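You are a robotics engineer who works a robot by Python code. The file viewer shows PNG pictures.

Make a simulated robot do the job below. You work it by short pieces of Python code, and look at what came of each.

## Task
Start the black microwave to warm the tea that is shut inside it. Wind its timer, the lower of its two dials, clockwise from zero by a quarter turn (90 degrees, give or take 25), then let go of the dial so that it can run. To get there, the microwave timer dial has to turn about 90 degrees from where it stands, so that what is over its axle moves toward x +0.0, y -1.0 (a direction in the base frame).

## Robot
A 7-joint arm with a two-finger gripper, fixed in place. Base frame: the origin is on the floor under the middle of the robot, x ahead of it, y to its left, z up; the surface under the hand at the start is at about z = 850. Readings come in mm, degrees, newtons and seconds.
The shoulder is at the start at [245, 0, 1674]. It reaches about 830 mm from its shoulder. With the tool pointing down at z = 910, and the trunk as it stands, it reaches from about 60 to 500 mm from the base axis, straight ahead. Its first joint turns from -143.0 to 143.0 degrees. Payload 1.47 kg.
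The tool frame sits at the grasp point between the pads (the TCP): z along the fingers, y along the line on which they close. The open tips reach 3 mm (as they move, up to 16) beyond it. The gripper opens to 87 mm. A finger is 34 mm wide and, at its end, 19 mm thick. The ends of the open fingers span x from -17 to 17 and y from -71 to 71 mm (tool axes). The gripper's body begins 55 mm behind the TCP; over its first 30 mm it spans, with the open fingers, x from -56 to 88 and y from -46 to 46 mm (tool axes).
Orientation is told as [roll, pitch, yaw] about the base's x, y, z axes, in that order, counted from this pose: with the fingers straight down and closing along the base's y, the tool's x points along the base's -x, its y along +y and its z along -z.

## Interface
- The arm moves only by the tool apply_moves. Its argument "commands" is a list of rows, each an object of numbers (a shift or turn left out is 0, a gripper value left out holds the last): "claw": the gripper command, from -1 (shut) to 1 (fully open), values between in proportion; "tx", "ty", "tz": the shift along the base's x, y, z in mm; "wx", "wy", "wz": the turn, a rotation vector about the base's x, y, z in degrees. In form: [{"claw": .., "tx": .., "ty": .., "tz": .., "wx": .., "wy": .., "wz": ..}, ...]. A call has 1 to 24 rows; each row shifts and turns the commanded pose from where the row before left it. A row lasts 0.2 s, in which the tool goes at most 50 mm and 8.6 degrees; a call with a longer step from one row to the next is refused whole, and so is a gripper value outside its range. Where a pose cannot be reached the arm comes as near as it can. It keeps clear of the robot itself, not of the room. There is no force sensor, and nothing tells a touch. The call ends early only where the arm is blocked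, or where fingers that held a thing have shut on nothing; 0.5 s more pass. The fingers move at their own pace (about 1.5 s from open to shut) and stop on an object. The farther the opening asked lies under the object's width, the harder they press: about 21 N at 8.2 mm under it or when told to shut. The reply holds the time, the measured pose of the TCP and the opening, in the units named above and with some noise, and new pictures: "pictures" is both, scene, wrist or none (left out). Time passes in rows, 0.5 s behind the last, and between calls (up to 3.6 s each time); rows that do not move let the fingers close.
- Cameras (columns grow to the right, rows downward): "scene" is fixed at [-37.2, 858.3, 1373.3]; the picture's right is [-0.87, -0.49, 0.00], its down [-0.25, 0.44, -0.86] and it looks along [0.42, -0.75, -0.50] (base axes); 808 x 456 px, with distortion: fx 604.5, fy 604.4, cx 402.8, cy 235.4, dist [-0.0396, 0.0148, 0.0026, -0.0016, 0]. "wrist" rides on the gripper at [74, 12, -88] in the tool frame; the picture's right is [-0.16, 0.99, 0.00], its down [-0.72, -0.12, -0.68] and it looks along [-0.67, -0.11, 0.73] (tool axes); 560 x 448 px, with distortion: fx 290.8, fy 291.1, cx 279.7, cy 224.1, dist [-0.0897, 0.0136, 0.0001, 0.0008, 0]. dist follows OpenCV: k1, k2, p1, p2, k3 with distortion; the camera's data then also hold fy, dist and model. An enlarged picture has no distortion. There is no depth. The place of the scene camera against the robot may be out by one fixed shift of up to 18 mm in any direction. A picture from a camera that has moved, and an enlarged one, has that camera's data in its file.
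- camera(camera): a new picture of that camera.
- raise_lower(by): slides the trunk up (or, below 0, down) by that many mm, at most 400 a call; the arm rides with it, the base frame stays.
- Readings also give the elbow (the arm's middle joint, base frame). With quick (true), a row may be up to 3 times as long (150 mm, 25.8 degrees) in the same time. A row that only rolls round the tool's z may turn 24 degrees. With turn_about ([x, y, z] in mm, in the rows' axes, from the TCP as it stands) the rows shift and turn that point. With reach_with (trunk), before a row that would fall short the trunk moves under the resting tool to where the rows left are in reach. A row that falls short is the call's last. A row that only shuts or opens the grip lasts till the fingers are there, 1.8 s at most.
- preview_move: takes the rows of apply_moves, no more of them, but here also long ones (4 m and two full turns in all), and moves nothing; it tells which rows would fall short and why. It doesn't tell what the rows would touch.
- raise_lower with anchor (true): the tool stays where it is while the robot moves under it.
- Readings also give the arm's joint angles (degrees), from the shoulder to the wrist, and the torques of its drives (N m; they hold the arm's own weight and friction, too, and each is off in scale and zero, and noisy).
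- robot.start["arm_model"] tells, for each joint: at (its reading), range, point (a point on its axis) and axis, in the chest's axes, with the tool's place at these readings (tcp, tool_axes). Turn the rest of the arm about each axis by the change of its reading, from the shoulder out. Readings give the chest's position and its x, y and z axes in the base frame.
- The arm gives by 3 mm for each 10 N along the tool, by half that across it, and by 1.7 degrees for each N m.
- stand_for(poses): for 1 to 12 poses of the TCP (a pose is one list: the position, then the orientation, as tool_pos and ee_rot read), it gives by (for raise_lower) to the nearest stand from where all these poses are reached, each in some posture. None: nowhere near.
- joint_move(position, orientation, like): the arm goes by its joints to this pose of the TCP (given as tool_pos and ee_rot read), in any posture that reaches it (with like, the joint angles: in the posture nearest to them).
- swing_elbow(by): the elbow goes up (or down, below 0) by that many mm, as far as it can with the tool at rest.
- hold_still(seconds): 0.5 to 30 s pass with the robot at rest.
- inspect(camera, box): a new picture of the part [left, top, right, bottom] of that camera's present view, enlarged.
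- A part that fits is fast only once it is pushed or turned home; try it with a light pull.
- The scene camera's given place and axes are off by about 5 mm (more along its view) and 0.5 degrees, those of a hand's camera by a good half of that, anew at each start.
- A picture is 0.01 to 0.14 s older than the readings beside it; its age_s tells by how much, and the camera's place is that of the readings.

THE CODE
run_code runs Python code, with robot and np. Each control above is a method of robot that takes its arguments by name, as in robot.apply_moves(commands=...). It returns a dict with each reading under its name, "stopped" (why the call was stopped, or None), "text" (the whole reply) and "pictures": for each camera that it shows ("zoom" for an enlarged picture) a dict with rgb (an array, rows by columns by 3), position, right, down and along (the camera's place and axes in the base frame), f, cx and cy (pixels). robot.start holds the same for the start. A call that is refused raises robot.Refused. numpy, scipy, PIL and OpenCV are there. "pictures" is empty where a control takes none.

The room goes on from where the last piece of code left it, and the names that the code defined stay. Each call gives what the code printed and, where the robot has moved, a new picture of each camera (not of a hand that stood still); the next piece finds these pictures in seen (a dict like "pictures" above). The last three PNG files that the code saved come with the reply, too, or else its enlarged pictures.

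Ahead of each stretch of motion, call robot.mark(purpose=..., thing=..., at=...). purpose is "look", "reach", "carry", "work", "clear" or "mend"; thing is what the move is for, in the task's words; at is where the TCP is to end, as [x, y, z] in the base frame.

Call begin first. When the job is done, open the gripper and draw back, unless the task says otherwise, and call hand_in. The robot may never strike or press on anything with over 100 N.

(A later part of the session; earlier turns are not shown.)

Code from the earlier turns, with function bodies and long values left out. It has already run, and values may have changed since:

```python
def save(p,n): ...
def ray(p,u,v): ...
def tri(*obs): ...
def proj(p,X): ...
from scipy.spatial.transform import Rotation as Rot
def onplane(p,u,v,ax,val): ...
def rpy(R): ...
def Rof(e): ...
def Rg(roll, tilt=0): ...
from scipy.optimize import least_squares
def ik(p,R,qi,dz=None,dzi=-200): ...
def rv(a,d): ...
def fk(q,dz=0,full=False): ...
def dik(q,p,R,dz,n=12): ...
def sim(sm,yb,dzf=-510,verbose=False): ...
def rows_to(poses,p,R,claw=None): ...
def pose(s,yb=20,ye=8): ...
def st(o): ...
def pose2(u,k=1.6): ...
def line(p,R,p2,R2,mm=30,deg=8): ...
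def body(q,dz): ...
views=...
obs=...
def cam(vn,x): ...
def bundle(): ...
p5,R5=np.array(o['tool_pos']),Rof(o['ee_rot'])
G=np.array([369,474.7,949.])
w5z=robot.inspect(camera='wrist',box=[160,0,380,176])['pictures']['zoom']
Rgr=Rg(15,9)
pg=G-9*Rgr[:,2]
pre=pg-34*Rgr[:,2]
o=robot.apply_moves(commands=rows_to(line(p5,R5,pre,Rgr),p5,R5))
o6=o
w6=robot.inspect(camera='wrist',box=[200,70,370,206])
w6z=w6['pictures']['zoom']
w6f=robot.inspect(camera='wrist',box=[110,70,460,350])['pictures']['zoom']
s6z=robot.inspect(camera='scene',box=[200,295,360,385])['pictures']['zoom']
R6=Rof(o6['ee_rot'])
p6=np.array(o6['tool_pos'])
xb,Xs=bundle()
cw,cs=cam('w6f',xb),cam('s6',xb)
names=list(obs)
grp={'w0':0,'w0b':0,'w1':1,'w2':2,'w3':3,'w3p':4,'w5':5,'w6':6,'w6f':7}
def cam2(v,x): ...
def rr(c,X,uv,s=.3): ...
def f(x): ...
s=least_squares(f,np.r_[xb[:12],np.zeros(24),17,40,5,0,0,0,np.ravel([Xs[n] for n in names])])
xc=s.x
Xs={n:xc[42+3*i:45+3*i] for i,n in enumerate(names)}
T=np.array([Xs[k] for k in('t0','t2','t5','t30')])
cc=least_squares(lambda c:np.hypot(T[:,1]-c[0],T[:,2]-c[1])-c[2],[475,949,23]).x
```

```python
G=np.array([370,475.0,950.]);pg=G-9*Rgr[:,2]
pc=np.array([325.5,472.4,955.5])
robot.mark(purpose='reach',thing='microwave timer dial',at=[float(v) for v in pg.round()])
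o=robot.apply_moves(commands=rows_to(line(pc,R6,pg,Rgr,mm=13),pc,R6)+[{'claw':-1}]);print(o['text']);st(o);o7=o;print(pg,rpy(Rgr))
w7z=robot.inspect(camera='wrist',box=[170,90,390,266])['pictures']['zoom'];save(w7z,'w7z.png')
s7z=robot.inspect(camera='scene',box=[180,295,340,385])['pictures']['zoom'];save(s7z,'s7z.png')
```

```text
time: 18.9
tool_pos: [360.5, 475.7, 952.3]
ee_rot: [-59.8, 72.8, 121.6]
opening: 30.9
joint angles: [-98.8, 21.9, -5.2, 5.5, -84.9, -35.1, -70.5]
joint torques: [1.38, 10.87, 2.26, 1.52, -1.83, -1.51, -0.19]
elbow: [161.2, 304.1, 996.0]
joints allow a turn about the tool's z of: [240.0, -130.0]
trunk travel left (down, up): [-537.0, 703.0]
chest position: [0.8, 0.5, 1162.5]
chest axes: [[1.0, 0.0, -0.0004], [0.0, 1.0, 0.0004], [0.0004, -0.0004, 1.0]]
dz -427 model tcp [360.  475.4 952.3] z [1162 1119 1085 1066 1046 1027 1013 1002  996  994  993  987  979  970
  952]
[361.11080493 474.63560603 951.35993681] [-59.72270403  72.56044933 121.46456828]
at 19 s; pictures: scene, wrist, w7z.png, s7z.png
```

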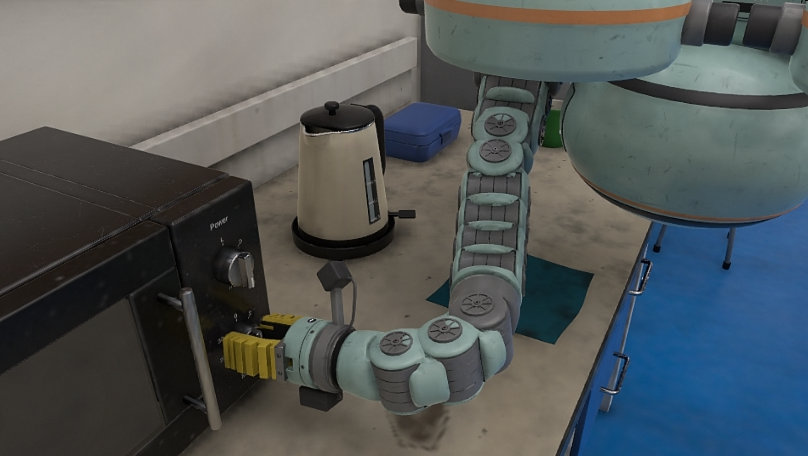

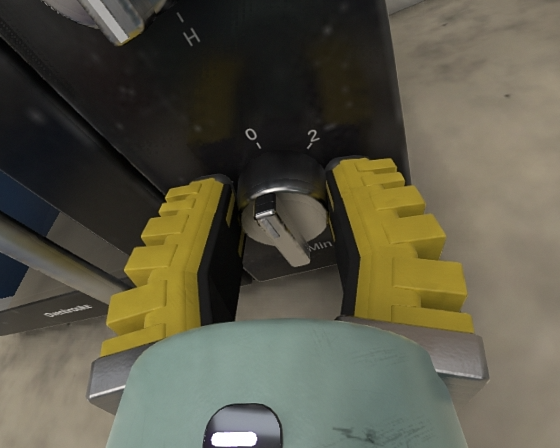

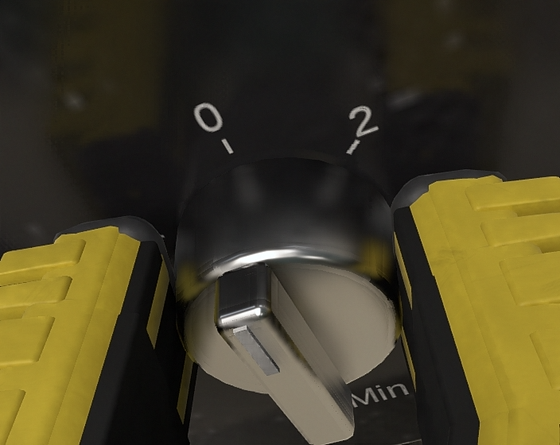

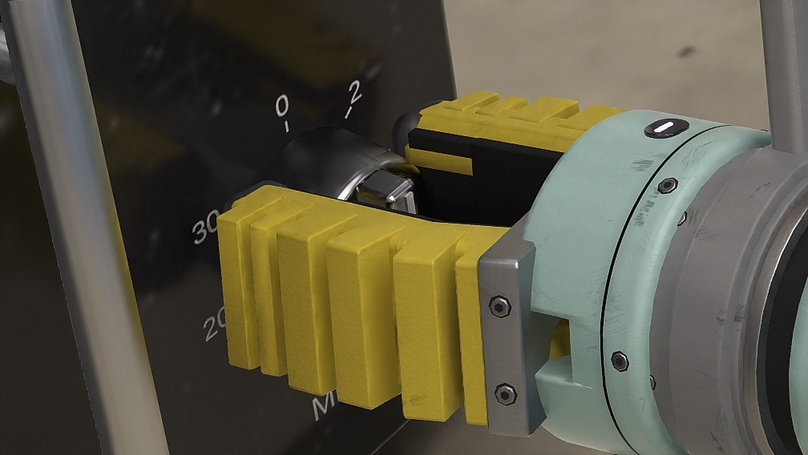

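```python
rows=[{'wx':92/12} for _ in range(12)]
ta=[float(v) for v in (G+[0,.4,.4]-pg)]
pe=G+rv([1,0,0],92)@(pg-G)
robot.mark(purpose='work',thing='microwave timer dial',at=[float(v) for v in pe.round()])
o=robot.apply_moves(commands=rows,turn_about=ta);print(o['text']);st(o);o8=o
print('hand turned',np.degrees(Rot.from_matrix(Rof(o['ee_rot'])@Rof(o7['ee_rot']).T).as_rotvec()))
w8z=robot.inspect(camera='wrist',box=[170,90,390,266])['pictures']['zoom'];save(w8z,'w8z.png')
s8z=robot.inspect(camera='scene',box=[180,295,340,385])['pictures']['zoom'];save(s8z,'s8z.png')
```

```text
time: 21.8
tool_pos: [359.1, 473.9, 946.0]
ee_rot: [-92.9, -16.4, 99.6]
opening: 30.0
joint angles: [-104.8, 18.7, -1.4, 6.8, -93.5, -32.9, 22.8]
joint torques: [0.66, 23.0, 4.09, 9.17, -4.14, 0.02, -0.25]
elbow: [160.6, 278.9, 954.0]
joints allow a turn about the tool's z of: [150.0, -140.0]
trunk travel left (down, up): [-537.0, 703.0]
chest position: [-2.1, -1.3, 1161.5]
chest axes: [[1.0, 0.0, -0.0008], [0.0, 1.0, -0.0011], [0.0008, 0.0011, 1.0]]
dz -428 model tcp [360.6 474.9 946.1] z [1162 1117 1080 1053 1027 1001  980  963  952  947  941  938  937  940
  946]
hand turned [91.83777516  0.23300686  0.24308927]
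at 23 s; pictures: scene, wrist, w8z.png, s8z.png
```

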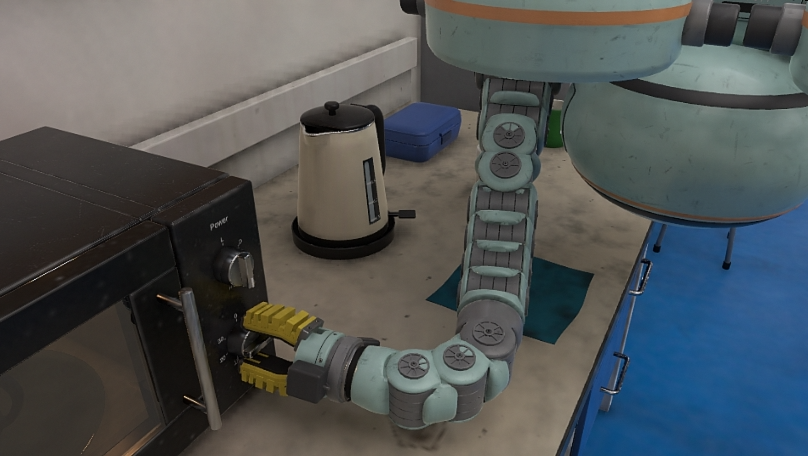

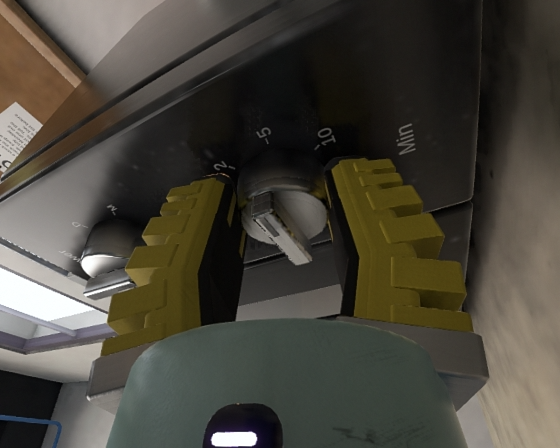

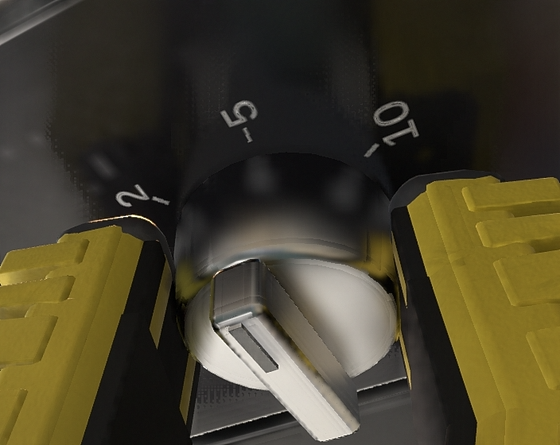

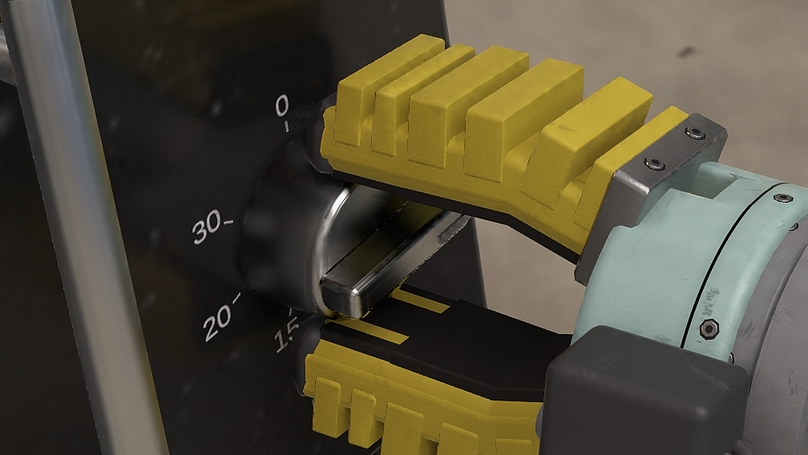

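```python
rows=[{'claw':0.35},{'tx':-20,'ty':-3,'tz':1},{'tx':-28,'ty':-6,'tz':4},{'tx':-28,'ty':-12,'tz':15,'claw':1},{'tx':-18,'ty':-14,'tz':20}]
pv=robot.preview_move(commands=rows)['text'];print(pv)
if pv.startswith('every'):
    robot.mark(purpose='clear',thing='microwave timer dial',at=[266,439,987])
    o=robot.apply_moves(commands=rows);print(o['text']);st(o);o9=o
    s9z=robot.inspect(camera='scene',box=[215,310,280,372])['pictures']['zoom'];save(s9z,'s9z.png')
    s9b=robot.inspect(camera='scene',box=[100,160,390,450])['pictures']['zoom'];save(s9b,'s9b.png')
```

```text
every row is in reach
time: 29.8
tool_pos: [266.9, 439.2, 988.4]
ee_rot: [-92.9, -16.6, 99.8]
opening: 86.8
joint angles: [-111.5, 18.1, -6.3, 10.0, -102.4, -37.3, 10.4]
joint torques: [0.23, 11.58, 0.88, 3.45, -1.99, 0.1, -0.16]
elbow: [100.4, 253.4, 961.5]
joints allow a turn about the tool's z of: [160.0, -190.0]
trunk travel left (down, up): [-537.0, 703.0]
chest position: [0.1, -0.0, 1161.6]
chest axes: [[1.0, 0.0, -0.0001], [0.0, 1.0, -0.0002], [0.0001, 0.0002, 1.0]]
dz -428 model tcp [267.4 441.2 989.6] z [1162 1117 1079 1052 1024  998  978  966  962  966  970  975  981  983
  990]
at 31 s; pictures: scene, wrist, s9z.png, s9b.png
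```

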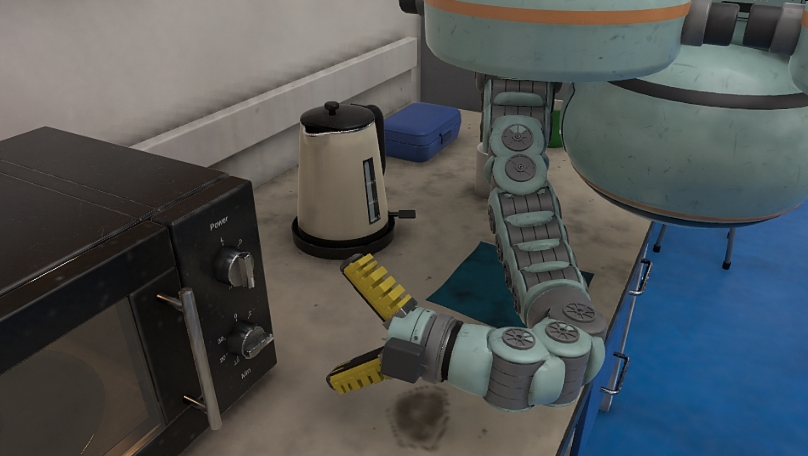

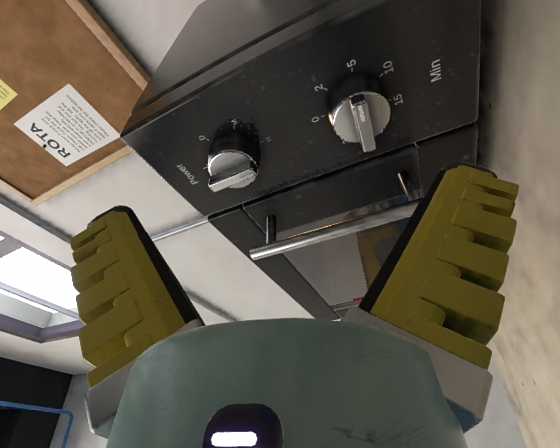

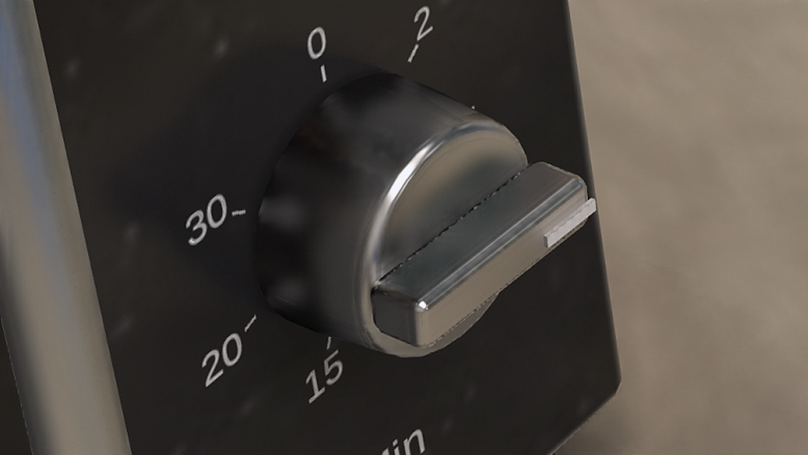

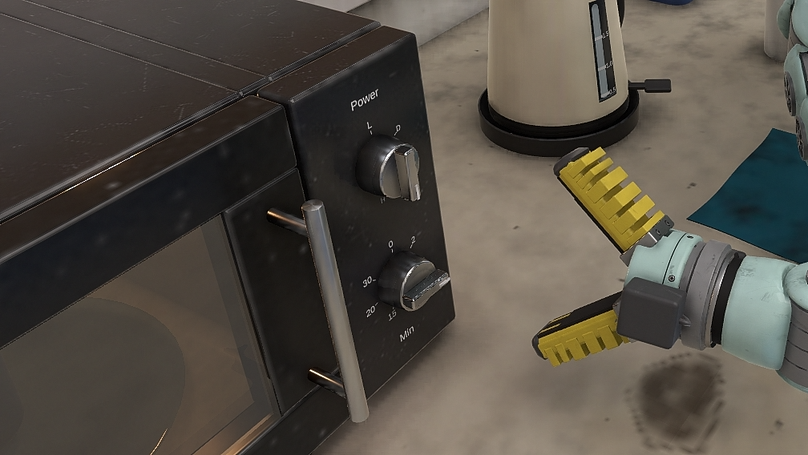

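```python
views['s9']=(s9z,None);c=cam2('s9',xc)
for nm,a,b in (('before',(501,171),(511,231)),('after',(594,205),(547,241))):
    A,B=onplane(c,*a,0,348.5),onplane(c,*b,0,348.5);d=A-B;e=A-G
    print(nm,np.degrees(np.arctan2(-d[1],d[2])).round(1),np.degrees(np.arctan2(-e[1],e[2])).round(1))
```

```text
before -0.7 -1.1
after 94.4 92.1
at 31 s; pictures: none, as the robot has not moved
```

Request:
hand_in()

```text
Handed in.
```

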